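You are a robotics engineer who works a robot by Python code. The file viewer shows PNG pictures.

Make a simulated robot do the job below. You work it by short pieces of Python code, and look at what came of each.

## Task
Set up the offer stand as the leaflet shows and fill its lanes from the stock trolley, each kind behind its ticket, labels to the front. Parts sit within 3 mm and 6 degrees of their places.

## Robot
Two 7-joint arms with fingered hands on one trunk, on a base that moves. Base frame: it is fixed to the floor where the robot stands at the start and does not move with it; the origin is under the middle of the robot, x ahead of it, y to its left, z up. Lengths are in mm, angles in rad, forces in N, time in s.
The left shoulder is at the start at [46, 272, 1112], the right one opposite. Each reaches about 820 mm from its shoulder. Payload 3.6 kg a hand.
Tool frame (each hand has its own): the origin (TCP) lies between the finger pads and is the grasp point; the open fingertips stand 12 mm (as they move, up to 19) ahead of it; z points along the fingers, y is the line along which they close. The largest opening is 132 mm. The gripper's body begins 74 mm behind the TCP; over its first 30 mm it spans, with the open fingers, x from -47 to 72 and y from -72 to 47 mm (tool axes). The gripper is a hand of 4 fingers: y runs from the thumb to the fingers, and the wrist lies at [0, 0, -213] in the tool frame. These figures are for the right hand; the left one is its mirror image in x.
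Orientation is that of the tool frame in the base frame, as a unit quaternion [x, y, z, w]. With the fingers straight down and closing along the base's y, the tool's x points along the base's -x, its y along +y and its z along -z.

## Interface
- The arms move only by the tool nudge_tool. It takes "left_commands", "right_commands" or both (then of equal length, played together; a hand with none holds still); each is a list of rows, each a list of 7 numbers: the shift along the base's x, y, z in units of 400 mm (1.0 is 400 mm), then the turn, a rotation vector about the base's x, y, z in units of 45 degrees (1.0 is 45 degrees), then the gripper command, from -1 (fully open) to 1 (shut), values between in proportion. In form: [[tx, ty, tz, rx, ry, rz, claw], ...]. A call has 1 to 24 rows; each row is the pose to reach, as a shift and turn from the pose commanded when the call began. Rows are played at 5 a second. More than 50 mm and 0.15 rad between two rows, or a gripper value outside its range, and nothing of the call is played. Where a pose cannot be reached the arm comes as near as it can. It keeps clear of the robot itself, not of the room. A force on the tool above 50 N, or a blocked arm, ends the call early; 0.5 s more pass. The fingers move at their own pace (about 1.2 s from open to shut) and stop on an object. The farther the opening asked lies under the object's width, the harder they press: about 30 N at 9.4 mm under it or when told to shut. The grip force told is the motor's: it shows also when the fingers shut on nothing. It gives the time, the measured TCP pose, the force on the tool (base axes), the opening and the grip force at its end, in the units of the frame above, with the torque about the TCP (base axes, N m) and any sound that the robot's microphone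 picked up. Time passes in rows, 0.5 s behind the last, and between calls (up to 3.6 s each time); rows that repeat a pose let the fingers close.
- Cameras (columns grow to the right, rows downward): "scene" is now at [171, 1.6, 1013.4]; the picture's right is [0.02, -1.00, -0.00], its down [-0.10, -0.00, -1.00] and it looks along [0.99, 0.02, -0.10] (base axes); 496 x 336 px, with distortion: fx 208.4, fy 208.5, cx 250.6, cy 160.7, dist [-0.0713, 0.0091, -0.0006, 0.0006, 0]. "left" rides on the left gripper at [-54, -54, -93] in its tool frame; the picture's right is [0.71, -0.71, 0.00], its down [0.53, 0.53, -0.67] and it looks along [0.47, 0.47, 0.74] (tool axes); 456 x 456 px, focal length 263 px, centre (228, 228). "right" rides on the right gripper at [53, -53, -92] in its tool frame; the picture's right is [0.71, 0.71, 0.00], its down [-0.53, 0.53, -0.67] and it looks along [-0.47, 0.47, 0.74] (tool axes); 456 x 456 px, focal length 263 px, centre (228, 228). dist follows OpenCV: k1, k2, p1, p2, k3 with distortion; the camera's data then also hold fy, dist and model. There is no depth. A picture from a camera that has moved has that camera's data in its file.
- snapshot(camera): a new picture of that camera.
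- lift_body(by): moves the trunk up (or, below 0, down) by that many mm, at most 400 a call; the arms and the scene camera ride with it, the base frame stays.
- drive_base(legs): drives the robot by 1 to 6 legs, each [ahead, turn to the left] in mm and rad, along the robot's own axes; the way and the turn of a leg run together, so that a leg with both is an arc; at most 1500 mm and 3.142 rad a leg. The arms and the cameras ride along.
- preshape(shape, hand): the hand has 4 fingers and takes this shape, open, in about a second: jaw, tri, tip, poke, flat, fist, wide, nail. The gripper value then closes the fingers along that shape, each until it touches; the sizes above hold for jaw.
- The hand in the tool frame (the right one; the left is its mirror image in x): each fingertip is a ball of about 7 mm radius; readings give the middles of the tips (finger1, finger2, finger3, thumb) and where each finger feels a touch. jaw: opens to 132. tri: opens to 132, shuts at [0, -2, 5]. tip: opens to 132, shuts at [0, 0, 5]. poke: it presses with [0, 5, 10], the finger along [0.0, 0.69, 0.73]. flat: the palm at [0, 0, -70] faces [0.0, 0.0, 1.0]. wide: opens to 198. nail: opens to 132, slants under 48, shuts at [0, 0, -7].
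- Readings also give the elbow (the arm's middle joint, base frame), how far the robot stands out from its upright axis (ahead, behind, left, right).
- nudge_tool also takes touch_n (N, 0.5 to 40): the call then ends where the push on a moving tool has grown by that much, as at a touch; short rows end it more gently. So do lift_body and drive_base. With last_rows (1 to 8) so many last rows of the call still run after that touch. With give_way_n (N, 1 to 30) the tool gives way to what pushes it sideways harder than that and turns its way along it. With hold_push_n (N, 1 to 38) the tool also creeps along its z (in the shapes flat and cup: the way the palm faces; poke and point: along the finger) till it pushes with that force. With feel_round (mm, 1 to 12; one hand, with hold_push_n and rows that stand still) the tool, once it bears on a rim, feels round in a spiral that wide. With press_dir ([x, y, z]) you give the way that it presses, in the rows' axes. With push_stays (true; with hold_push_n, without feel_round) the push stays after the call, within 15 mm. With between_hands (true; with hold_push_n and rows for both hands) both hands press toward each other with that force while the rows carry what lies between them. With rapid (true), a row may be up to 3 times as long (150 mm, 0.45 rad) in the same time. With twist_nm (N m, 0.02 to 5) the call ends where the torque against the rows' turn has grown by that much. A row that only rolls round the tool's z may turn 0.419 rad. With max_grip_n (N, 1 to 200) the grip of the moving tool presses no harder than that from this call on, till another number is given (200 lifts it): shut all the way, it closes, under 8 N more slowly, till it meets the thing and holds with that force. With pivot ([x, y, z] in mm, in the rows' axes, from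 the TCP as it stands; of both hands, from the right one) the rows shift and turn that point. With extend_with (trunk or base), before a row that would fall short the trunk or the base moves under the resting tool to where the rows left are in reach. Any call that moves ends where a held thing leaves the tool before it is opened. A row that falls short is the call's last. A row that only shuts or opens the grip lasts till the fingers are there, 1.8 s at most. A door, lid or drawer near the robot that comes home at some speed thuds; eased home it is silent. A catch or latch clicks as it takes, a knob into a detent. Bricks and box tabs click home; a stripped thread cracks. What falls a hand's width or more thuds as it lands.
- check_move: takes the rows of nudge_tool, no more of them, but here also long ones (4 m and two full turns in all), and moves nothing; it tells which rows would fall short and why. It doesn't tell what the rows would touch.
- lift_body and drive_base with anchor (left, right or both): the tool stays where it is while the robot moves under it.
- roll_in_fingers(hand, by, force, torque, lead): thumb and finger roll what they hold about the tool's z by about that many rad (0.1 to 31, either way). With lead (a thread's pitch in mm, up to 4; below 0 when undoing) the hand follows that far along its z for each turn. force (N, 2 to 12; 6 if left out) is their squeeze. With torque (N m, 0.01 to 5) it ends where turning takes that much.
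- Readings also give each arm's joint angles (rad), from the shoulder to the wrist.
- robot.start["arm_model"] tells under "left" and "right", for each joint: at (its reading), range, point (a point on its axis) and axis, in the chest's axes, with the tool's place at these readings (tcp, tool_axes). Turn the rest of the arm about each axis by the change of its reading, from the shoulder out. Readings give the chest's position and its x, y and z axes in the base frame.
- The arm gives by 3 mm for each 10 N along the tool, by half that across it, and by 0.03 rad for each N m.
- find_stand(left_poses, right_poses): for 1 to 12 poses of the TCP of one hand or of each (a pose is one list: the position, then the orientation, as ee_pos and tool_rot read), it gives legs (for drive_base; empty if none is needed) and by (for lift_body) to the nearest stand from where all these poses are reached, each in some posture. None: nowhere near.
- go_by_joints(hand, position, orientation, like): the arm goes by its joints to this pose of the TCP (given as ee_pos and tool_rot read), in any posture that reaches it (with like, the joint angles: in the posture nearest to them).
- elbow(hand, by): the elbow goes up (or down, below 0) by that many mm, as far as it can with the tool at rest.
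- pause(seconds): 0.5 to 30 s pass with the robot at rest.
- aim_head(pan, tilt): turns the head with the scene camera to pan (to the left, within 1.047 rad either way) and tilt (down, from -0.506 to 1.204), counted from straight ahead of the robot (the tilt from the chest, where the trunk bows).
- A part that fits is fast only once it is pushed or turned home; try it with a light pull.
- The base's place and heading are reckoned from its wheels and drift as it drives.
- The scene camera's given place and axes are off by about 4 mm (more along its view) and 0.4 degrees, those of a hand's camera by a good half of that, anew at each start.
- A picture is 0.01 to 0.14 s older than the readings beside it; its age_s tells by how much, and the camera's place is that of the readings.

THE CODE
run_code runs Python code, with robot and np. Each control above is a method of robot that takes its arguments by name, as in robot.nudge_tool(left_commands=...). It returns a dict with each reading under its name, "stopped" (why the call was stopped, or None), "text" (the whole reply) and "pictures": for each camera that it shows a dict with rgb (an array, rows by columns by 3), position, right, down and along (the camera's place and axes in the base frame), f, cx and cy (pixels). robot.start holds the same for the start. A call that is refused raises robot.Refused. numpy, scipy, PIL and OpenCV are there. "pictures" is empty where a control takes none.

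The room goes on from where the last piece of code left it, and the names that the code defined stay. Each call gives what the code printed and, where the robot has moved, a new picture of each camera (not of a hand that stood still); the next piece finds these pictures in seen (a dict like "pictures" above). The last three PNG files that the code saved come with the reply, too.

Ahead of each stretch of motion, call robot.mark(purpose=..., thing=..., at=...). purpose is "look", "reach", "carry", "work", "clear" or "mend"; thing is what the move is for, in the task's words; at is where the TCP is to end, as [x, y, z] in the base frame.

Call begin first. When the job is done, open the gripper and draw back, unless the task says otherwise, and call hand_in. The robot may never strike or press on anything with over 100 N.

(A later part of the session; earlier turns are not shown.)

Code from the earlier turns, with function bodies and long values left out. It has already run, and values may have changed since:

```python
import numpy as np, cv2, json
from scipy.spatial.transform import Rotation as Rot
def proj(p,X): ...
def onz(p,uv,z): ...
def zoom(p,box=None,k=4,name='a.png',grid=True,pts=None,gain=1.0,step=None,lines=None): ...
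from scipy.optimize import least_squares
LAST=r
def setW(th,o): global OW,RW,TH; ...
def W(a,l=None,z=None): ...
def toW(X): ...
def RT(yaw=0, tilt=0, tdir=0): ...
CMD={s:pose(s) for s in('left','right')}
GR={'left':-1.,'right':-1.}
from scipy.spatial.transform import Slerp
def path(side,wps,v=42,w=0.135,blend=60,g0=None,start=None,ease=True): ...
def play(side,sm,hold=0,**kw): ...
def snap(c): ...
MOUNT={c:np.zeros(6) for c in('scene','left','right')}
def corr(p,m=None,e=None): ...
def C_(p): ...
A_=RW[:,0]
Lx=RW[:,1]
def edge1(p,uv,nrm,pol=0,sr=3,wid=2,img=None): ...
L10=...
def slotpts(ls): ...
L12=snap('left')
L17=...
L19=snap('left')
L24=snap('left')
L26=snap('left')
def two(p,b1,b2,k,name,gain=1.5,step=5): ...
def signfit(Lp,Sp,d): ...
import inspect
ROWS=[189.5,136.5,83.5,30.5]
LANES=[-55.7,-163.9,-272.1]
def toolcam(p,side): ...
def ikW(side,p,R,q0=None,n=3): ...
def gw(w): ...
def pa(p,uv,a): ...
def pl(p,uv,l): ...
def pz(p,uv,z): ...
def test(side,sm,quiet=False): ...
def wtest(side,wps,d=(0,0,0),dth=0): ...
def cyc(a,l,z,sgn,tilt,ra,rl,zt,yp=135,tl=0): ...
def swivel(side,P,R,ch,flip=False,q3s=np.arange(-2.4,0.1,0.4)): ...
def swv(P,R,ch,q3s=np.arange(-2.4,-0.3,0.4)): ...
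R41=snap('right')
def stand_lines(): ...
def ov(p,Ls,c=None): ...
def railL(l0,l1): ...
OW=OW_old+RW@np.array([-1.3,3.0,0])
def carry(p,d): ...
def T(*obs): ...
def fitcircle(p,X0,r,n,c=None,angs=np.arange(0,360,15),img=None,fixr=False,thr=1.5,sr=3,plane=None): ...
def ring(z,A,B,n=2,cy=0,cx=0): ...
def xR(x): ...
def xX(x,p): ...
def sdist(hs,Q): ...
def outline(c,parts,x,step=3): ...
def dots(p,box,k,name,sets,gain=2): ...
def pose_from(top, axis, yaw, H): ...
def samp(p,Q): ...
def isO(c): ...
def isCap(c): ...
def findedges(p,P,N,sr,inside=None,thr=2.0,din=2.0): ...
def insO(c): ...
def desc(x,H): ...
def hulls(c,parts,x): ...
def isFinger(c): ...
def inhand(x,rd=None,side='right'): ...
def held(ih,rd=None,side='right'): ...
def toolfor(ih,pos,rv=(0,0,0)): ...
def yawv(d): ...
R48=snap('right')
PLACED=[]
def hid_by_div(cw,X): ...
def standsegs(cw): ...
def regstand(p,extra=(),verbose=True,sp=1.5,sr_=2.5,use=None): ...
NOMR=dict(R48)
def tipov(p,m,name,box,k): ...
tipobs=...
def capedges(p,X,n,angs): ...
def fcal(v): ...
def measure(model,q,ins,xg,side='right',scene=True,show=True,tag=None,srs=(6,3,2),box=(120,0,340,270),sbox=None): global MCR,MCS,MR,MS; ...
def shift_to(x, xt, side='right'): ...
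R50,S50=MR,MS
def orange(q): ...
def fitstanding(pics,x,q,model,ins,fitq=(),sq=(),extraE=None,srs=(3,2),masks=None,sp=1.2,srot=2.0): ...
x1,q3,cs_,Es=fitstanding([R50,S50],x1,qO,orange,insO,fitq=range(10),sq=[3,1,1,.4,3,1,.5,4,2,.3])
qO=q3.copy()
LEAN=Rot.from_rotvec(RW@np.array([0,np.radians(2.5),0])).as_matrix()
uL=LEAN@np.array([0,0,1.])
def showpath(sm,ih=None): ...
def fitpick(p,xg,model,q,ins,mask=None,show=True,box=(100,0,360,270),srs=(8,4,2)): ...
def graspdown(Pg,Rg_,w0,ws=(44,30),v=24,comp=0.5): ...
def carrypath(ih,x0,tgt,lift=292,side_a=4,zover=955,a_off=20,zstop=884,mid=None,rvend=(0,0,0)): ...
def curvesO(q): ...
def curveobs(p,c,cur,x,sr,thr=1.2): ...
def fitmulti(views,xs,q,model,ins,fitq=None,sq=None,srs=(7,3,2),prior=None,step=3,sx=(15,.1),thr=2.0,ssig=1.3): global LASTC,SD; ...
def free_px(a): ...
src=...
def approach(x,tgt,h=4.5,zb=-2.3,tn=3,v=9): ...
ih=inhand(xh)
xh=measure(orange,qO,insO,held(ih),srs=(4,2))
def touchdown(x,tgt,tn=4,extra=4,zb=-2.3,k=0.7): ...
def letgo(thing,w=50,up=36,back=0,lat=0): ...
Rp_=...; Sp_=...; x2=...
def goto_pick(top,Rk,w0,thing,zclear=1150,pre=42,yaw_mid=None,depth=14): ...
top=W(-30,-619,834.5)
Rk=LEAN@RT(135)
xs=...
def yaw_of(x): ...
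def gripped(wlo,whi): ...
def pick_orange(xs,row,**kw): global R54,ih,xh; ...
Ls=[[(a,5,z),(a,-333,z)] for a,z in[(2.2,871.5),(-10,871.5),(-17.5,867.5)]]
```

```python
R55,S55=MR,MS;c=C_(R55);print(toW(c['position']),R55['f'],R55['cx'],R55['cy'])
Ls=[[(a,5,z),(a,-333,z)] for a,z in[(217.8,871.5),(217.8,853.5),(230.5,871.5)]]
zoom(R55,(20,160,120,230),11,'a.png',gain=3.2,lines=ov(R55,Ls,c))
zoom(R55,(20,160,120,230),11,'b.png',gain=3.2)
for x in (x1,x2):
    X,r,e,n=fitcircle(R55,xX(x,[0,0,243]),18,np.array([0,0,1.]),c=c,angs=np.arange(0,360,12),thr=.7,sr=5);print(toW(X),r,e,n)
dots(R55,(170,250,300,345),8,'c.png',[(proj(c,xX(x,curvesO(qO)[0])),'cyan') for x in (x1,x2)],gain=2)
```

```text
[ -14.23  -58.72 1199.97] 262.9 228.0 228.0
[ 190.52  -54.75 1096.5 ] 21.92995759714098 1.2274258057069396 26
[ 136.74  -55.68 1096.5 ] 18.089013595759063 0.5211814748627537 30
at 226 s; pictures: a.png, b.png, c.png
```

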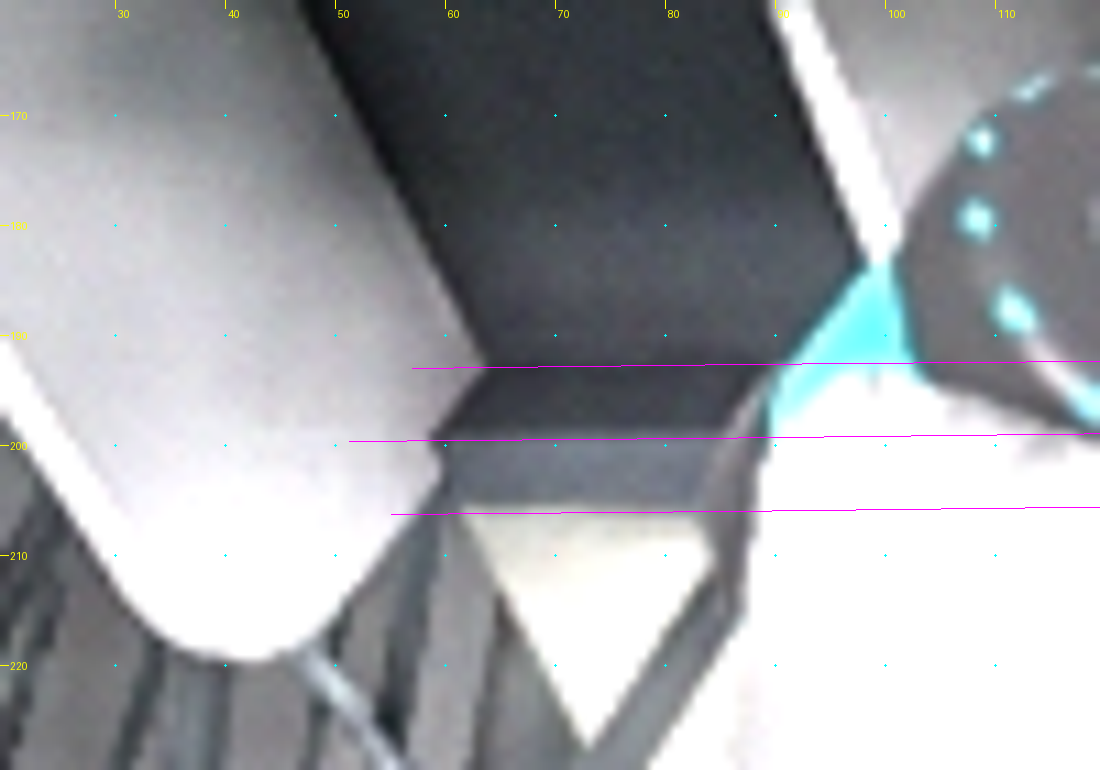

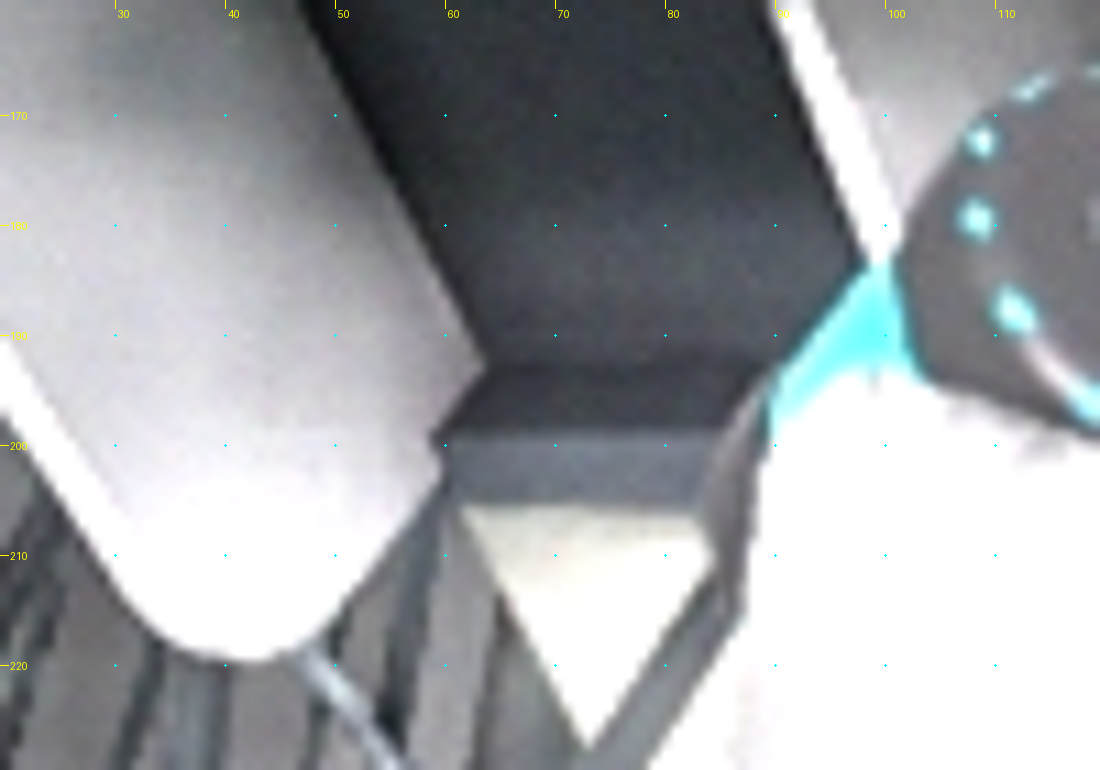

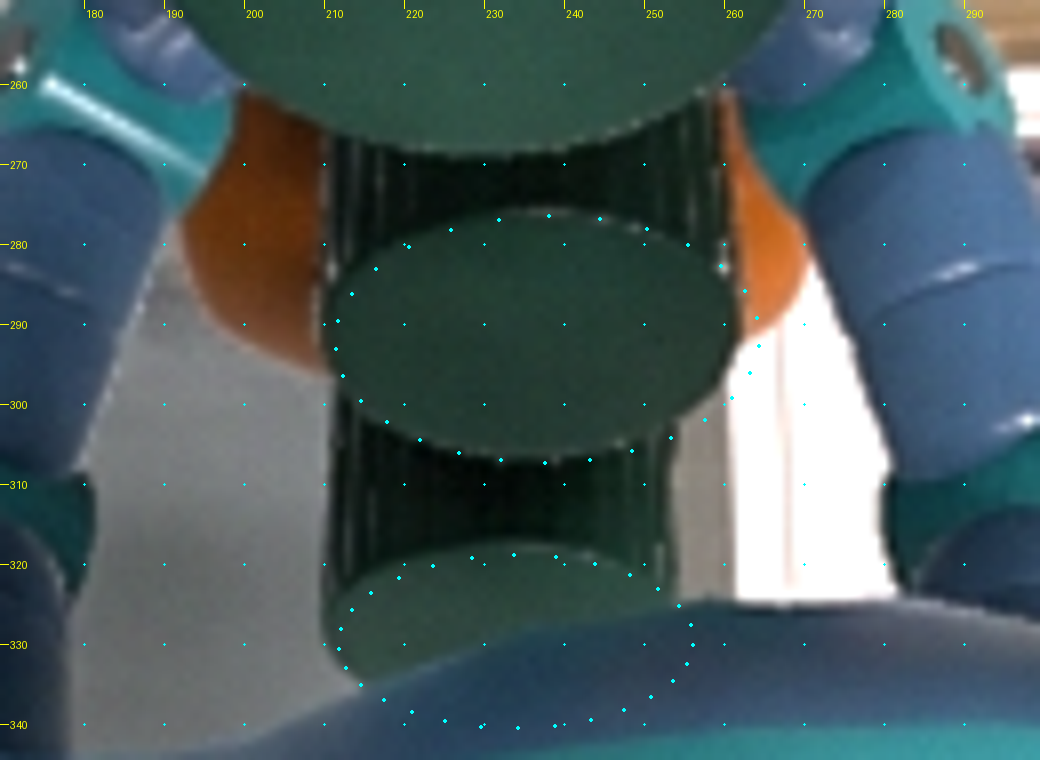

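```python
src=src.replace("for sr in (2.5,1.5):","for sr in (5,2.5,1.5):");exec(src)
ex=[(orange(qO),xh)]
for sp,sr_ in [(1.5,2.5),(2.5,4),(6,12)]:
    c2=regstand(R55,ex,sp=sp,sr_=sr_);print(toW(c2['position'])-toW(c['position']))
    xx,_,Es,rs=fitmulti([(R55,c2,0,None)],[xh],qO,orange,insO,srs=(4,2));print(desc(xx[0],qO[0]))
    X,r,e,n=fitcircle(R55,xX(x2,[0,0,243]),18,np.array([0,0,1.]),c=c2,angs=np.arange(0,360,12),thr=.7,sr=5);print('cap2',toW(X),r)
# rail spacing from the left close-ups, scale from the divider pitch / slots
for p in (L10,L12,L17,L19,L24,L26):
    cc=C_(p);cw=toW(cc['position']);out=[]
    for a0,br in((2.2-1.3*-1,-1),(217.8+1.3,1)):
        v=[]
        for dl in np.linspace(-10,-55,6):
            X=W(a0,cw[1]+dl,871.5);a=proj(cc,X)[0];b=proj(cc,X+Lx)[0];tg=b-a;nr=np.array([-tg[1],tg[0]])
            if nr@(proj(cc,X+br*A_)[0]-a)<0: nr=-nr
            q,s=edge1(p,a,nr,1,5)
            if q is not None and s>1: v.append(pz(cc,q,871.5)[0])
        out.append(np.round(np.median(v),1) if v else None)
    print(cw.round(0),out)
```

```text
right reg [ 0.6 -0.3 -4.7  0.1  0.8 -1.7] {'Bin': (2, 0.75), 'D0': (3, -0.32), 'D1': (3, -0.29), 'D2': (9, -0.09), 'D3': (10, -0.05), 'Fin': (17, 0.0)}
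[-3.39  0.69  3.3 ]
bottom [ 62.9 -57.9 879.9] top [  62.3  -58.6 1122.9] lean(a,l) [-0.16 -0.16] yaw -0.2
cap2 [ 138.1   -54.67 1096.5 ] 18.663970091106734
right reg [ 0.9 -0.4 -5.  -0.4  0.7 -2.1] {'Bin': (2, 0.64), 'D0': (3, -0.53), 'D1': (3, -0.18), 'D2': (9, -0.09), 'D3': (10, -0.1), 'Fin': (17, -0.0)}
[-3.6   0.96  3.46]
bottom [ 62.9 -58.  880.2] top [  62.1  -58.2 1123.2] lean(a,l) [-0.18 -0.07] yaw 0.2
cap2 [ 138.28  -54.4  1096.5 ] 18.709317792742677
right reg [ 1.4 -1.6 -5.2 -3.5 -0.1 -3.3] {'Bin': (2, 0.37), 'D0': (3, -0.47), 'D1': (3, -0.11), 'D2': (9, -0.0), 'D3': (10, -0.2), 'Fin': (17, 0.0)}
[-4.63  1.45  2.78]
bottom [ 62.9 -57.7 879.7] top [  61.3  -57.9 1122.7] lean(a,l) [-0.37 -0.06] yaw -0.2
cap2 [ 137.34  -54.03 1096.5 ] 18.725493665072793
[ 120.  -30. 1034.] [np.float64(1.9), np.float64(219.4)]
[ 119.  -28. 1019.] [np.float64(3.4), np.float64(219.3)]
[ 119. -138. 1040.] [np.float64(3.0), np.float64(219.0)]
[ 120. -141. 1018.] [np.float64(3.8), np.float64(219.5)]
[ 117. -246. 1038.] [np.float64(4.7), np.float64(220.8)]
[ 119. -248. 1023.] [np.float64(5.5), np.float64(220.8)]
at 226 s; pictures: none, as the robot has not moved
```

```python
R53b=Rp_;S53b=Sp_
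pics=[R41,R48,R50,R53b,R55]
PL0=list(PLACED)
def getobs(p,ex):
    return regstand(p,ex,verbose=False,sp=3,sr_=4)['obs']
PLACED[:]=[];o_=[getobs(R41,[]),getobs(R48,[(orange(qO),np.array([180,-54,878,0,0,0.]))]),getobs(R50,PL0[:1]),getobs(R53b,PL0),getobs(R55,PL0+[(orange(qO),xh)])];PLACED[:]=PL0
def capE(p,x):
    c=C_(p);X,r,e,n=fitcircle(p,xX(x,[0,0,243]),18,np.array([0,0,1.]),c=c,angs=np.arange(0,360,12),thr=.7,sr=4)
    q=qO.copy();q[9]=r+.15;return curveobs(p,c,curvesO(q),np.r_[toW(X)[:2],853.5,0,0,0],2,thr=.7)[1]
caps=[(2,0,capE(R50,x1)),(3,1,capE(R53b,x2)),(3,0,capE(R53b,x1)),(4,1,capE(R55,x2))]
def botE(p,x):
    c=regstand(p,[],verbose=False);P,N,I=outline(c,orange(qO),x,2);m=(I<=1)&(N[:,1]<-.5);return findedges(p,P[m],N[m],3,insO)[0]
bots=[(2,0,botE(R50,x1)),(3,1,botE(R53b,x2))];print([len(c[2]) for c in caps],[len(b[2]) for b in bots])
def fb(v):
    m=v[:6];E=v[6:36].reshape(5,6);D=v[36:39];B=v[39:43].reshape(2,2);H,rc,Bd=v[43:46]
    res=[m/np.array([1.8,1.8,3.5,3,3,3]),(E/[.9,.9,.9,1.5,1.5,1.5]).ravel(),D/[2,2,2]]
    cams=[corr(p,m,e) for p,e in zip(pics,E)]
    for o,c in zip(o_,cams):
        res.append(((proj(c,W(np.array([k[1] for k in o])+D))-np.array([k[2] for k in o]))*np.array([k[3] for k in o])).sum(1)/np.array([1.2 if k[0][0]=='D' else .6 for k in o]))
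    for i,b,Q in caps:
        X=W(np.r_[B[b],853.5+H]+D);res.append((np.linalg.norm(onz(cams[i],Q,X[2])-X,axis=1)-rc)/.7)
    q=qO.copy();q[2]=Bd
    for i,b,Q in bots: res.append(sdist(hulls(cams[i],orange(q)[:3],np.r_[np.r_[B[b],853.5]+D,0,0,0]),Q)/1.0)
    cn=corr(NOMR,m)
    for p,uv,sg in tipobs: res.append(((proj(cn,np.array(p['rd']['right_fingertips']))-np.array(uv))/np.array(sg)[:,None]/1.3).ravel())
    res.append([(H-243)/1.5,(Bd-22.8)/.8])
    return np.concatenate(res)
s=least_squares(fb,np.r_[MOUNT['right'],np.zeros(33),x1[:2],x2[:2],243,18,22.5],loss='soft_l1',diff_step=None,x_scale=1.0,jac=lambda v:np.array([(fb(v+e*.02)-fb(v-e*.02))/.04 for e in np.eye(len(v))]).T,max_nfev=30)
sd=np.sqrt(np.diag(np.linalg.inv(s.jac.T@s.jac)))
print('mount',s.x[:6],sd[:6]);print(s.x[6:36].reshape(5,6));print('D',s.x[36:39],'bottles',s.x[39:43],sd[39:43],'H rc B',s.x[43:],sd[43:])
```

```text
[23, 27, 27, 27] [26, 26]
mount [-0.77 -0.03 -4.29  0.78  1.25 -1.5 ] [0.46 0.52 1.01 2.18 1.46 1.45]
[[-0.42 -0.53 -0.14  1.04 -0.51 -0.51]
 [ 0.56  0.06  0.57 -0.3   0.47  0.85]
 [ 1.18  0.83 -0.03 -0.11  0.17 -0.27]
 [-0.49 -0.11 -0.31 -2.23 -0.3   0.14]
 [-0.02 -0.48 -1.13  1.6   0.7  -0.37]]
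D [ 2.34 -1.03 -2.92] bottles [190.11 -56.5  138.24 -54.26] [0.95 0.48 0.87 0.46] H rc B [242.71  18.48  23.97] [0.84 0.14 0.88]
at 226 s; pictures: none, as the robot has not moved
```

```python
MOUNT['right']=s.x[:6].copy();Dsh=s.x[36:39].copy()
OW=OW+RW@Dsh;print(OW)
def pz(p,uv,z): return toW(onz(p,np.array(uv,float),z+OW[2]))
x1[:2]=s.x[39:41];x2[:2]=s.x[41:43]
qO[0]=242.7;qO[9]=18.5;qO[2]=23.5;qO[1]=39.2
PLACED[:]=[(orange(qO),x1.copy()),(orange(qO),x2.copy())]
xh=xh.copy();xh[:3]+=[-2.6,0,1]
cr=regstand(R55,[(orange(qO),xh)]);cs=regstand(S55,[(orange(qO),xh)],sp=2.5,sr_=4)
xx,q3,Es,rs=fitmulti([(R55,cr,0,None),(S55,cs,0,None)],[xh],qO,orange,insO,srs=(4,2),fitq=[1,3,4,5,6,7,8],sq=[.5,.3,3,1,.5,4,2]);print(desc(xx[0],qO[0]),rs,q3)
xh=xx[0];qO=q3
dots(R55,(120,0,340,290),4,'a.png',[(outline(cr,orange(qO),xh)[0],'cyan'),(Es[0],'red')],gain=1.6)
dots(S55,(100,90,240,310),5,'b.png',[(outline(cs,orange(qO),xh,2)[0],'cyan'),(Es[1],'red')],gain=1.6)
```

```text
[ 747.37 -304.8    -2.92]
right reg [ 0.3 -0.8 -1.4  0.5  0.7 -1.1] {'Bin': (2, 0.59), 'D0': (3, -0.49), 'D1': (3, -0.11), 'D2': (9, -0.0), 'D3': (10, -0.2), 'Fin': (17, 0.06)}
scene reg [ -0.1  -6.   12.  -36.9  -1.   -2.5] {'Bin': (14, -0.26), 'D0': (3, 1.03), 'D1': (12, 0.69), 'D2': (12, 0.37), 'D3': (9, 1.07), 'Fin': (22, -0.09)}
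bottom [ 64.2 -58.3 878. ] top [  64.   -58.  1120.7] lean(a,l) [-0.04  0.07] yaw 0.5 [(75, 0.42), (39, 1.47)] [242.7   39.48  23.5    3.03 189.25   2.69   0.42 165.74  17.38  18.5 ]
at 226 s; pictures: a.png, b.png
```

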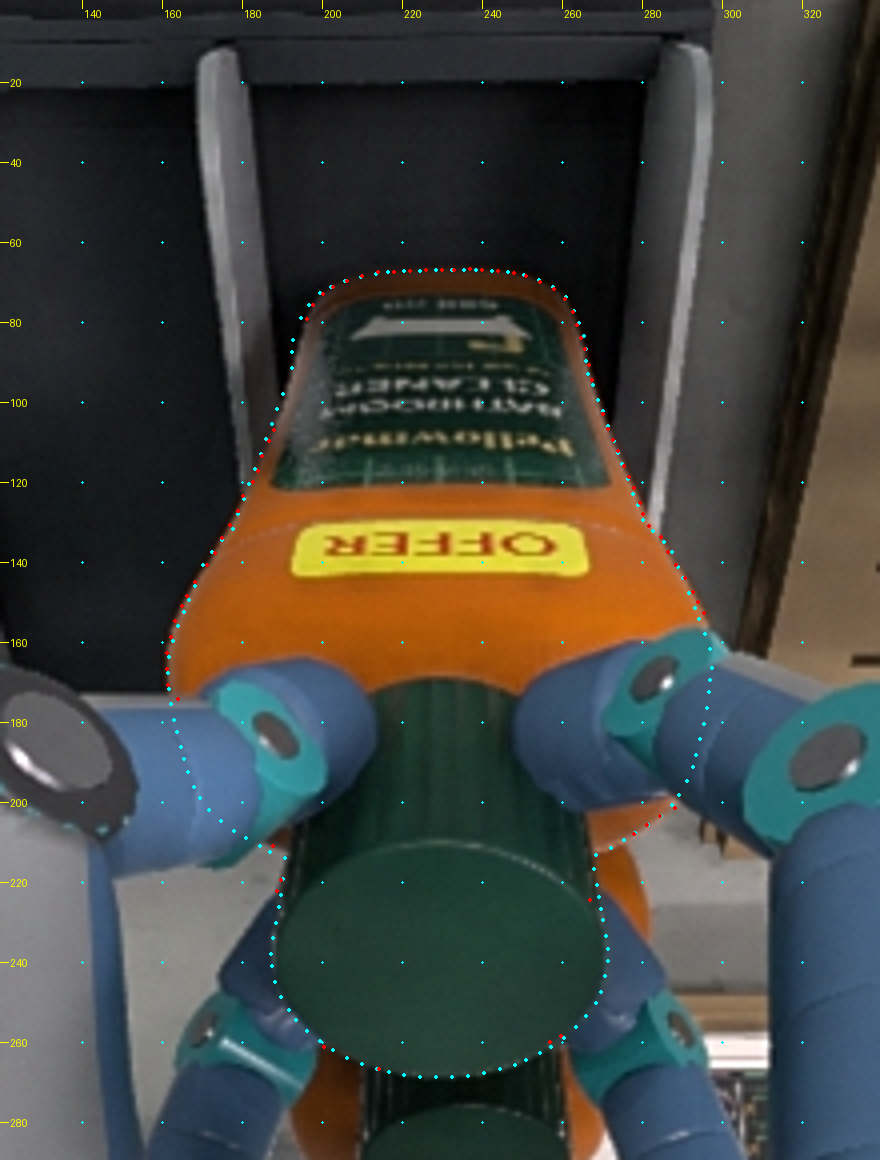

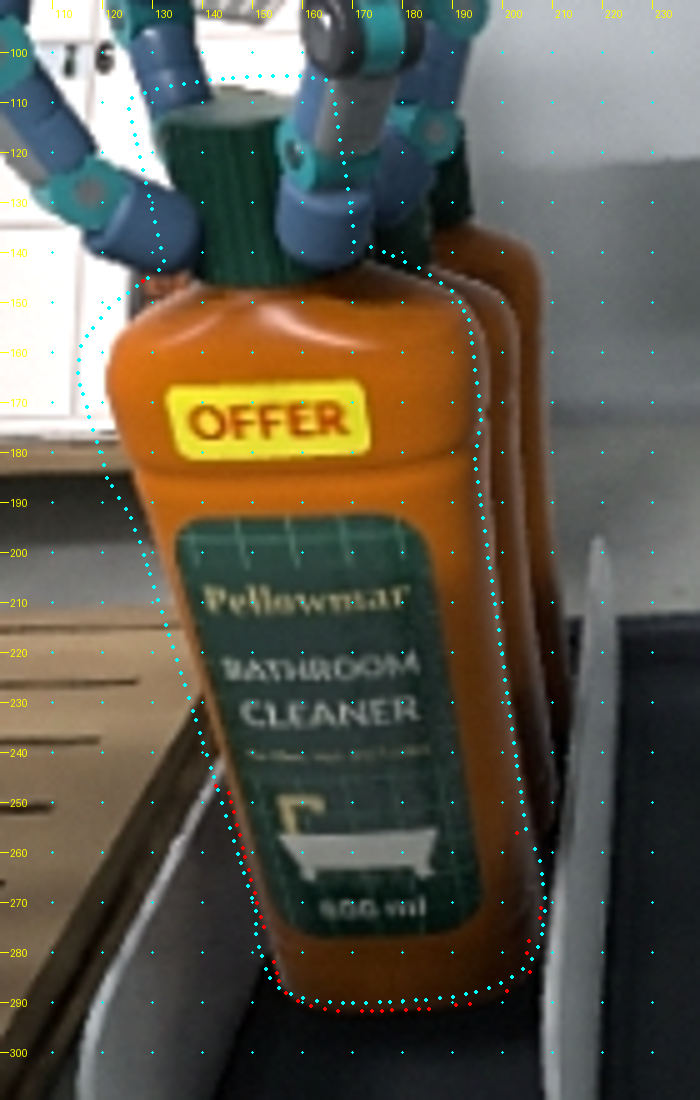

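```python
src=src.replace("for sr in (5,2.5,1.5):","for sr0 in (4,2.5,1.5):").replace("q,s=edge1(p,a,nr,1,sr)","sr=min(sr0,2.5) if (nm=='Bin' or p['cam']=='scene') else sr0;q,s=edge1(p,a,nr,1,sr)");exec(src)
def measure(model,q,ins,xg,show=True,srs=(6,3,2),box=(110,0,350,290),mask=None,prior=None):
    global MR,MS,MCR
    MR=snap('right');MS=snap('scene');ex=[(model(q),xg)];MCR=regstand(MR,ex)
    xx,_,Es,rs=fitmulti([(MR,MCR,0,mask)],[xg],q,model,ins,srs=srs,prior=prior);x=xx[0]
    print(desc(x,q[0]),rs,[len(c[2]) for c in LASTC])
    if show: dots(MR,box,4,'a.png',[(outline(MCR,model(q),x)[0],'cyan'),(Es[0],'red')]+[(c[3],'yellow') for c in LASTC],gain=1.6)
    return x
xh=measure(orange,qO,insO,xh,show=False);ih=inhand(xh)
approach(xh,(ROWS[2],LANES[0]),h=3.5,zb=0)
xh=measure(orange,qO,insO,held(ih),srs=(4,2))
```

```text
right reg [ 0.1 -0.8 -1.4  0.6  0.4 -0.9] {'Bin': (2, 0.44), 'D0': (3, -0.3), 'D1': (3, -0.0), 'D2': (9, 0.0), 'D3': (10, -0.2), 'Fin': (17, 0.02)}
bottom [ 63.  -59.3 878.7] top [  63.5  -58.2 1121.4] lean(a,l) [0.12 0.27] yaw 0.6 [(73, 0.37)] [28]
right t 228.0 W [  83.61  -55.52 1087.32] err [ 0.98 -1.44  0.82] rot [0.001, 0.007, -0.005] F [-0.22 -0.35 -4.7 ] T [-0.01, 0.0, 0.03] w 35.6 gf 29.7 stop None
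   q [1.798, 0.222, -1.395, 1.306, 1.789, -1.478, 0.661] elbow [  12.03 -333.51 1321.72]
   ! right_touch: [[17.1, 0.7, 3.6], [0.0, 18.9, 2.9], [-18.7, -0.1, 3.9], [-1.0, -17.3, 4.3]]
   ! right joints allow a turn about the tool's z of: [2.443, -3.665]
right reg [-0.4  0.2  0.8 -0.6  0.2 -0.7] {'Bin': (4, 0.04), 'D0': (5, -0.38), 'D1': (5, -0.02), 'D2': (9, -0.01), 'D3': (7, -0.11)}
bottom [ 87.3 -54.7 857.1] top [  86.5  -56.2 1099.8] lean(a,l) [-0.19 -0.36] yaw 0.1 [(69, 0.41)] [26]
at 228 s; pictures: scene, right, a.png
```

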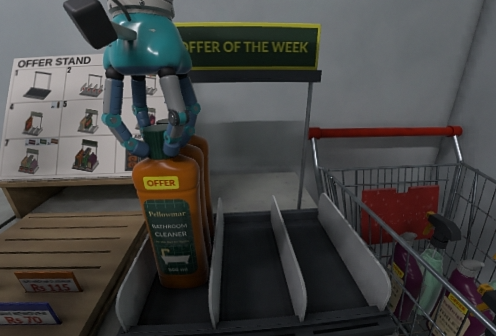

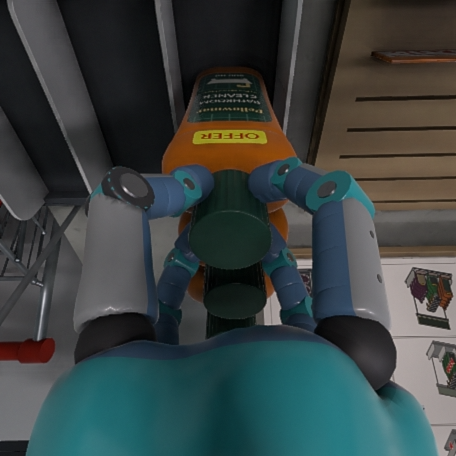

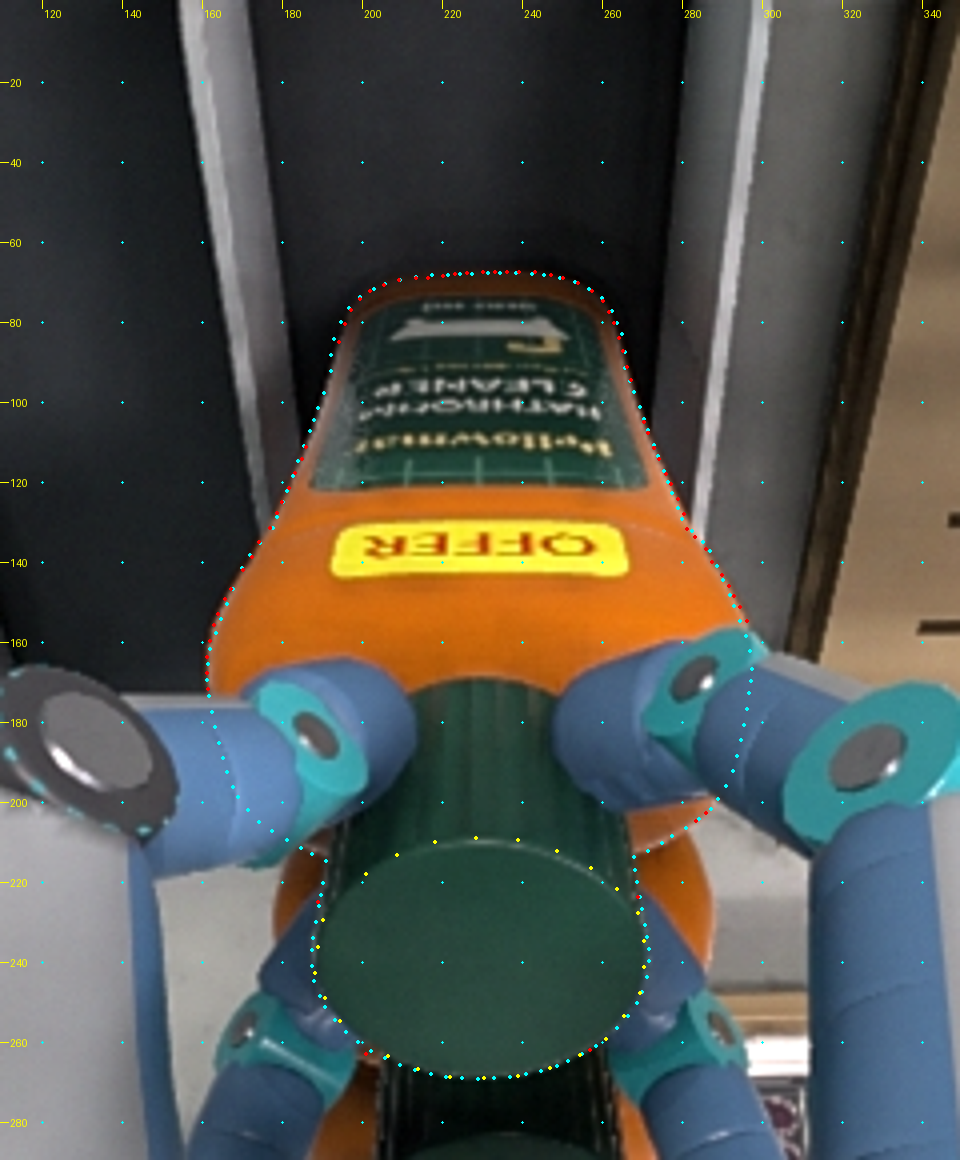

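```python
R56=MR;RAILZ=869.5
exec(inspect.getsource(standsegs).replace('871.5','RAILZ'))
pics=[R41,R48,R50,R53b,R55,R56];PL0=list(PLACED);xh55=np.array([63,-59,878.7,0,0,0.])
PLACED[:]=[];o_=[getobs(R41,[]),getobs(R48,[(orange(qO),np.array([180,-54,878,0,0,0.]))]),getobs(R50,PL0[:1]),getobs(R53b,PL0),getobs(R55,PL0+[(orange(qO),xh55)]),getobs(R56,PL0+[(orange(qO),xh)])];PLACED[:]=PL0
caps=caps[:4]+[(5,1,capE(R56,x2))];NP=len(pics)
def fb(v):
    m=v[:6];D=v[6:9];B=v[9:13].reshape(2,2);H,rc,Bd=v[13:16];E=v[16:].reshape(-1,6)
    res=[m/np.array([1.8,1.8,3.5,3,3,3]),(E/[.9,.9,.9,1.5,1.5,1.5]).ravel(),D/[3,3,3]]
    cams=[corr(p,m,e) for p,e in zip(pics,E)]
    for o,c in zip(o_,cams):
        res.append(((proj(c,W(np.array([k[1] for k in o])+D))-np.array([k[2] for k in o]))*np.array([k[3] for k in o])).sum(1)/np.array([1.2 if k[0][0]=='D' else .6 for k in o]))
    for i,b,Q in caps:
        X=W(np.r_[B[b],853.5+H]+D);res.append((np.linalg.norm(onz(cams[i],Q,X[2])-X,axis=1)-rc)/.7)
    q=qO.copy();q[2]=Bd
    for i,b,Q in bots: res.append(sdist(hulls(cams[i],orange(q)[:3],np.r_[np.r_[B[b],853.5]+D,0,0,0]),Q)/1.0)
    cn=corr(NOMR,m)
    for p,uv,sg in tipobs: res.append(((proj(cn,np.array(p['rd']['right_fingertips']))-np.array(uv))/np.array(sg)[:,None]/1.3).ravel())
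    res.append([(H-243)/1.5,(Bd-23.2)/.8])
    return np.concatenate(res)
s=least_squares(fb,np.r_[MOUNT['right'],np.zeros(3),x1[:2],x2[:2],243,18.5,23.5,np.zeros(6*NP)],loss='soft_l1',jac=lambda v:np.array([(fb(v+e*.02)-fb(v-e*.02))/.04 for e in np.eye(len(v))]).T,max_nfev=30)
sd=np.sqrt(np.diag(np.linalg.inv(s.jac.T@s.jac)))
print('mount',s.x[:6],sd[:6]);print(s.x[16:].reshape(-1,6));print('D',s.x[6:9],'bottles',s.x[9:13],sd[9:13],'H rc B',s.x[13:16],sd[13:16])
```

```text
mount [-0.8   0.04 -3.78  1.55  1.03 -1.58] [0.45 0.5  0.96 2.14 1.44 1.41]
[[-0.53 -0.36 -0.06  0.66 -0.74 -0.49]
 [ 0.62 -0.04  0.45 -0.17  0.47  0.9 ]
 [ 1.21  0.84 -0.25  0.28  0.32 -0.28]
 [-0.45  0.06 -0.38 -1.44 -0.42  0.54]
 [ 0.03 -0.24 -0.82  1.58  0.62 -0.22]
 [-0.38 -0.42  0.68 -0.28  0.03 -0.62]]
D [ 0.62 -0.04 -0.3 ] bottles [189.57 -56.5  137.84 -54.26] [0.88 0.48 0.84 0.44] H rc B [242.81  18.43  24.17] [0.72 0.13 0.82]
at 228 s; pictures: none, as the robot has not moved
```

```python
MOUNT['right']=s.x[:6].copy();OW=OW+RW@s.x[6:9];Dsh=Dsh+s.x[6:9]
x1[:2]=s.x[9:11];x2[:2]=s.x[11:13];qO[0]=242.8;qO[9]=18.45;qO[2]=23.8
PLACED[:]=[(orange(qO),x1.copy()),(orange(qO),x2.copy())]
xh=measure(orange,qO,insO,xh,show=False,srs=(4,2));ih=inhand(xh)
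def touchdown(x,tgt,tn=4,extra=5,zb=0,k=0.9):
    x=x.copy();x[2]+=zb;h=max(x[2]-853.5,1);P,R=CMD['right']
    d=RW@np.array([tgt[0]-x[0],tgt[1]-x[1],0])*k
    z0=min(2.5,h*.35) if np.linalg.norm(d)<1.2 else 0.5
    zs=[z0]+list(np.arange(z0+1.6,h+extra+1.5,1.6))
    sm=[(P+d-[0,0,z],R,GR['right']) for z in zs];t=test('right',sm,True)
    if not t.startswith('every'): print(t)
    ok=play('right',sm,touch_n=tn)
    return (not ok) and bool(LAST['stopped'])
if touchdown(xh,(ROWS[2],LANES[0])):
    xt_=measure(orange,qO,insO,held(ih),srs=(4,2),show=True)
```

```text
right reg [-0.3 -0.1  0.5 -0.2  0.1 -0.3] {'Bin': (4, 0.05), 'D0': (5, -0.3), 'D1': (5, -0.0), 'D2': (9, 0.0), 'D3': (7, -0.1)}
bottom [ 86.  -54.8 856.7] top [  85.9  -56.2 1099.5] lean(a,l) [-0.03 -0.32] yaw -0.2 [(64, 0.39)] [28]
right t 229.8 W [  78.75  -56.18 1085.02] err [0. 0. 0.] rot [0.0, 0.0, 0.0] F [ 0.44 -0.57 -3.8 ] T [-0.04, -0.04, -0.02] w 35.6 gf 29.8 stop stopped in row 5 (right hand): the force on the tool changed by as much as was asked; the commanded pose now lies on the row's line, as far along as the tool got
   q [1.794, 0.222, -1.395, 1.316, 1.785, -1.475, 0.672] elbow [   9.64 -335.31 1320.42]
   ! right_touch: [[16.6, -0.1, 2.7], [0.0, 18.3, 2.7], [-18.6, 0.3, 4.0], [0.4, -17.4, 3.6]]
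   ! right joints allow a turn about the tool's z of: [2.443, -3.665]
   ! stopped in row 5 (right hand): the force on the tool changed by as much as was asked; the commanded pose now lies on the row's line, as far along as the tool got
right reg [ 0.1  0.4  0.2 -0.4  0.2 -0.2] {'Bin': (4, 0.06), 'D0': (4, -0.1), 'D1': (4, -0.15), 'D2': (9, -0.0), 'D3': (7, -0.0)}
bottom [ 84.5 -56.2 854.6] top [  83.4  -55.8 1097.4] lean(a,l) [-0.28  0.08] yaw 0.1 [(71, 0.34)] [26]
at 230 s; pictures: scene, a.png
```

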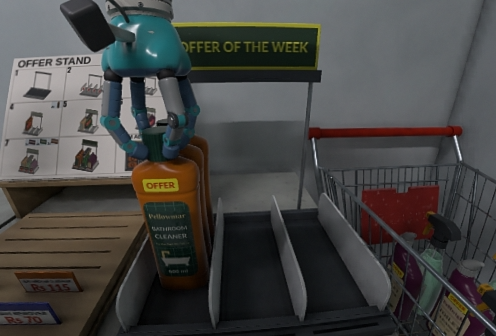

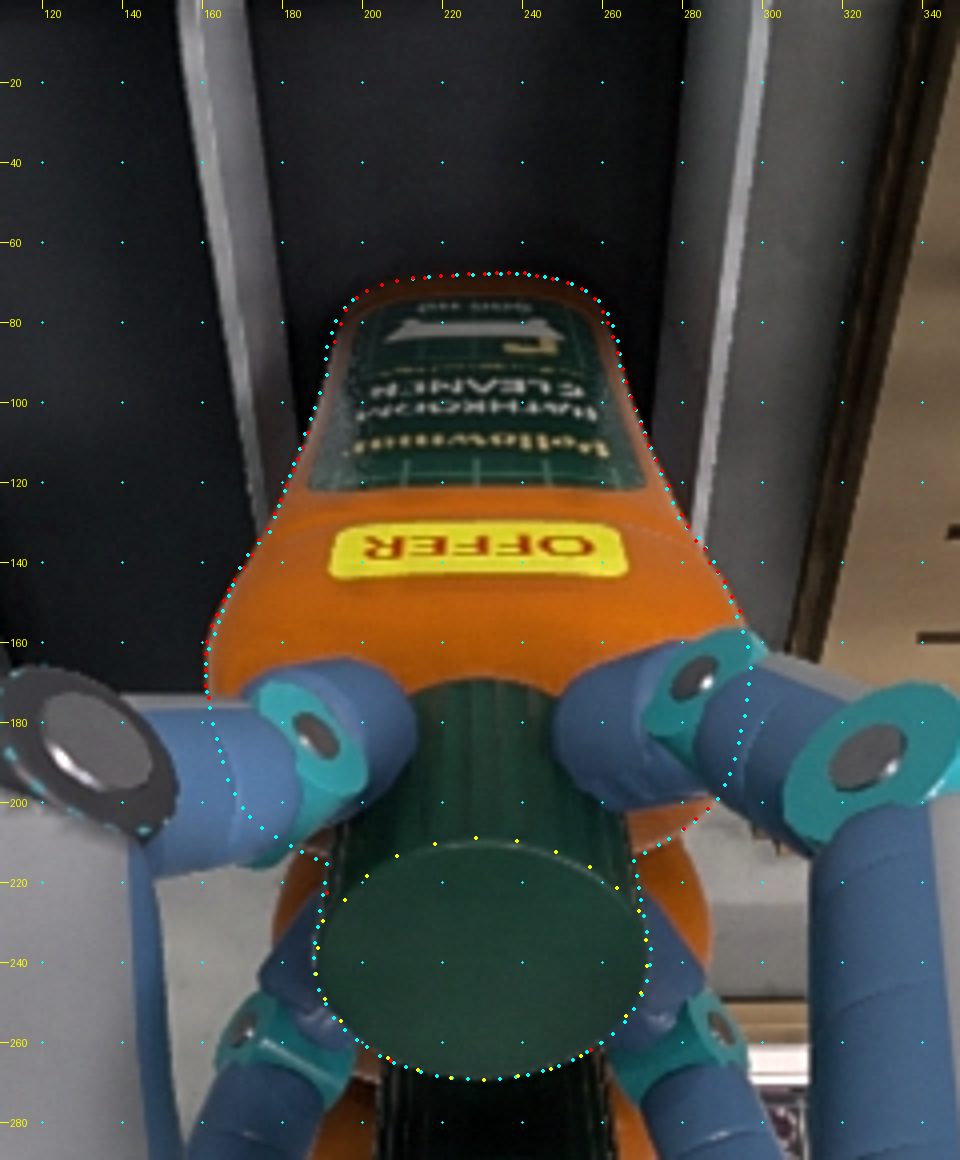

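```python
def standcheck(xg,model,q,ins,show=True,box=(120,20,340,300),mask=None):
    global Rp_,Sp_
    Rp_=snap('right');Sp_=snap('scene');c=regstand(Rp_,[(model(q),xg)])
    up=lambda X:np.r_[X[0][3:5]/.002,(X[0][2]-853.5)/.7]
    xg=xg.copy();xg[2]=853.5;xg[3:5]=0
    xx,_,Es,rs=fitmulti([(Rp_,c,0,mask)],[xg],q,model,ins,srs=(5,3,2),prior=up);x=xx[0];print('STANDING',desc(x,q[0]),rs)
    if show: dots(Rp_,box,4,'b.png',[(outline(c,model(q),x)[0],'cyan'),(Es[0],'red')]+[(k[3],'yellow') for k in LASTC],gain=1.6)
    x=x.copy();x[2]=853.5;x[3:5]=0;return x
letgo('orange bottle',back=2)
x3=standcheck(xt_,orange,qO,insO);R57=Rp_;PLACED.append((orange(qO),x3.copy()))
top=W(-132.5,-619,842);Rk=LEAN@RT(315)
P0,R0=CMD['right'];sl=Slerp([0,1],Rot.from_matrix([R0,Rk]));Ppre=top+42*uL
wps=[(W(85,-115,1150),sl(.08).as_matrix(),gw(60)),(W(20,-440,1090),sl(.65).as_matrix(),gw(60)),(Ppre+105*uL+15*A_,Rk,gw(60)),(Ppre,Rk,gw(60))]
sm=path('right',wps,v=[40,48,48,38],blend=[30,90,60]);showpath(sm);t=test('right',sm)
sm2=sm+path('right',[(top-14*uL,Rk,1),(top+60*uL+10*A_,Rk,1),(top+285*uL+60*A_,Rk,1),(W(0,-480,1180),RT(350),1),(W(20,-200,1185),RT(45),1)],start=sm[-1][:2]);test('right',sm2)
```

```text
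right t 232.3 W [  77.2   -55.77 1120.52] err [ 0.45  0.41 -0.5 ] rot [0.001, 0.002, 0.0] F [-0.16  0.16  0.  ] T [0.02, 0.03, 0.02] w 50.0 gf 0.0 stop None
   q [1.84, 0.241, -1.346, 1.309, 1.82, -1.532, 0.668] elbow [   9.71 -340.18 1335.42]
   ! right joints allow a turn about the tool's z of: [2.443, -3.665]
right reg [ 0.7  0.  -0.  -0.2  0.8  0. ] {'Bin': (2, 0.24), 'D0': (4, -0.19), 'D1': (5, -0.07), 'D2': (10, -0.07), 'D3': (9, -0.16), 'Fin': (1, 0.19)}
STANDING bottom [ 83.8 -55.5 854.6] top [  83.2  -55.4 1097.4] lean(a,l) [-0.12  0.02] yaw -0.4 [(59, 0.39)]
[(79, -73, 1129), (83, -108, 1144), (78, -152, 1143), (69, -196, 1135), (60, -240, 1127), (51, -284, 1119), (42, -328, 1111), (33, -372, 1102), (20, -415, 1091), (3, -455, 1077), (-18, -491, 1061), (-43, -525, 1042), (-67, -559, 1023), (-91, -592, 1002), (-111, -613, 971), (-121, -619, 937), (-127, -619, 902), (-131, -619, 884)]
18 rows: every row is in reach
39 rows: every row is in reach
at 232 s; pictures: scene, right, b.png
```

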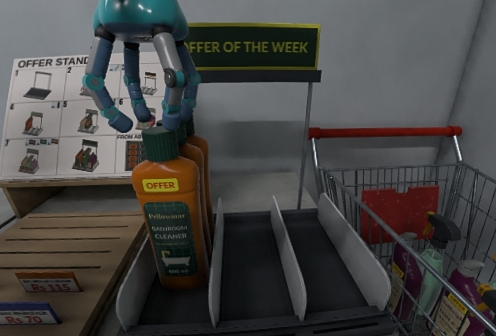

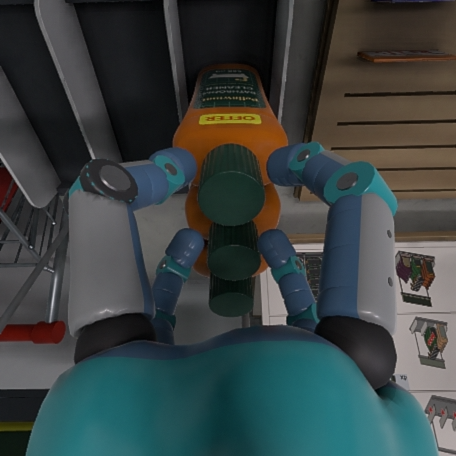

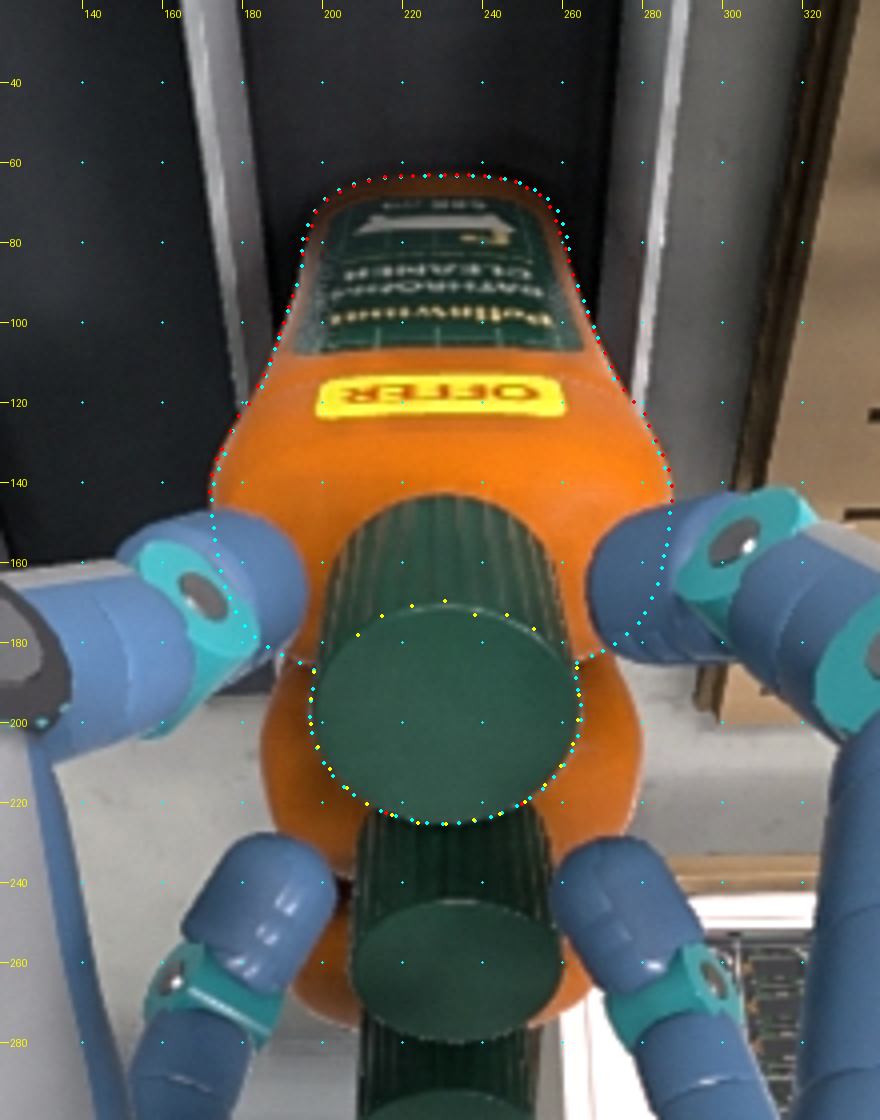

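```python
robot.mark(purpose="reach",thing="orange bottle",at=(top-14*uL).tolist())
play('right',sm,hold=1)
R58=snap('right');xs=fitpick(R58,pose_from(toW(top),(0.044,0,1),-90,qO[0]),orange,qO,insO)
```

```text
right t 237.1 W [-129.9  -617.75  883.22] err [ 0.77  1.25 -0.74] rot [0.001, 0.004, 0.0] F [ 0.47  0.79 -0.5 ] T [-0.01, 0.0, 0.02] w 59.8 gf 0.0 stop None
   q [0.941, 1.864, -1.813, 2.262, 1.234, -0.75, 1.484] elbow [-272.4  -717.81 1321.02]
   ! right joints allow a turn about the tool's z of: [1.396, -4.363]
bottom [-145.9 -622.6  596.1] top [-134.3 -622.3  838.6] lean(a,l) [2.75 0.07] yaw -87.5 [(76, 0.34)] [0.3 0.2 0.3 0.2 0.2 1. ]
at 237 s; pictures: scene, right, a.png
```

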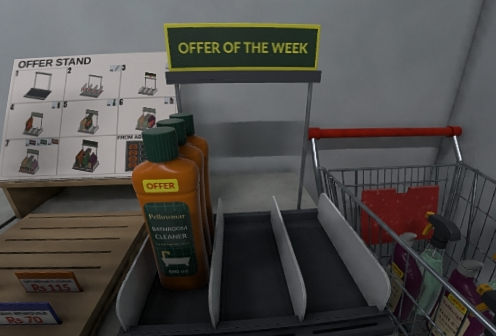

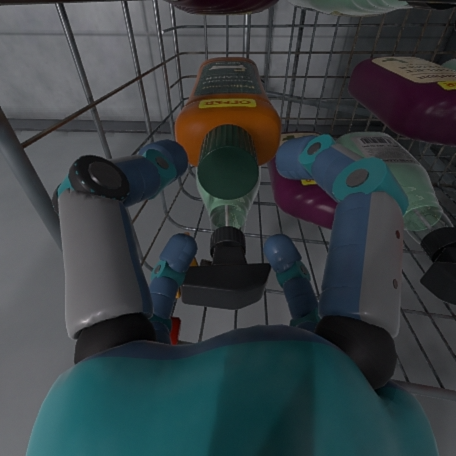

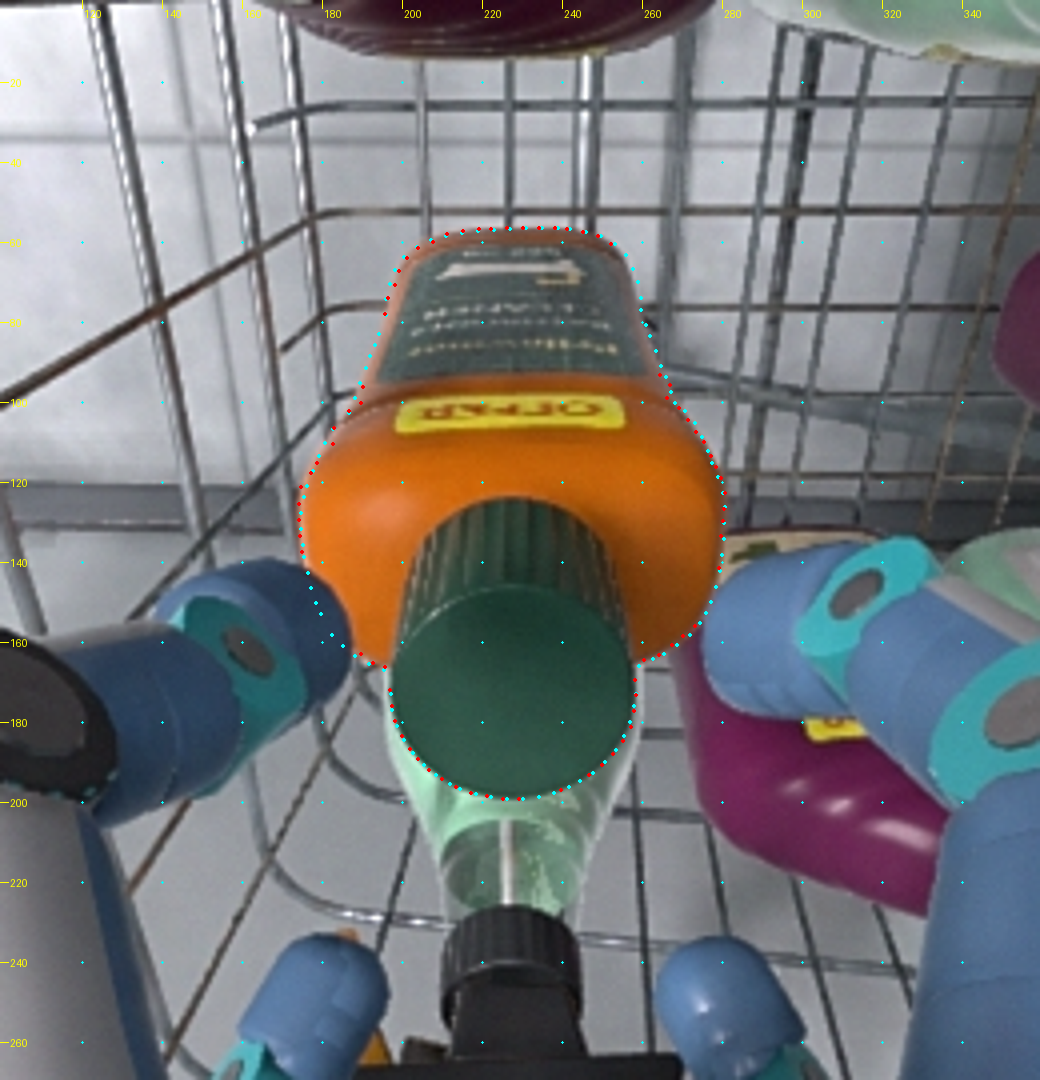

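```python
pick_orange(xs,3,lift=296,side_a=25,a_off=11,zstop=884,mid=(-20,-490,945))
```

```text
right t 240.0 W [-133.37 -622.19  820.12] err [ 1.97  0.76 -3.48] rot [0.0, 0.004, -0.0] F [0.44 0.38 0.2 ] T [0.01, 0.01, 0.0] w 40.3 gf 30.3 stop None
   q [0.92, 1.691, -1.955, 2.124, 1.065, -0.613, 1.588] elbow [-236.54 -718.31 1285.72]
   ! right_touch: [[19.7, 0.2, 3.3], [-0.2, 17.8, 3.0], [-17.0, 0.0, 2.8], [0.0, -20.4, 3.3]]
   ! right joints allow a turn about the tool's z of: [1.396, -4.712]
[[23.2, 0.0, 2.7], [-0.2, 20.0, 2.7], [-19.2, 0.4, 2.5], [-0.2, -23.1, 3.3]]
bottom [-143.5 -622.7  596.4] top [-133.8 -623.9  839. ] lean(a,l) [ 2.3  -0.28] yaw -89.7 [(85, 0.28)]
[ -0.08   0.74 223.93]
grip?
at 240 s; pictures: scene, right
```

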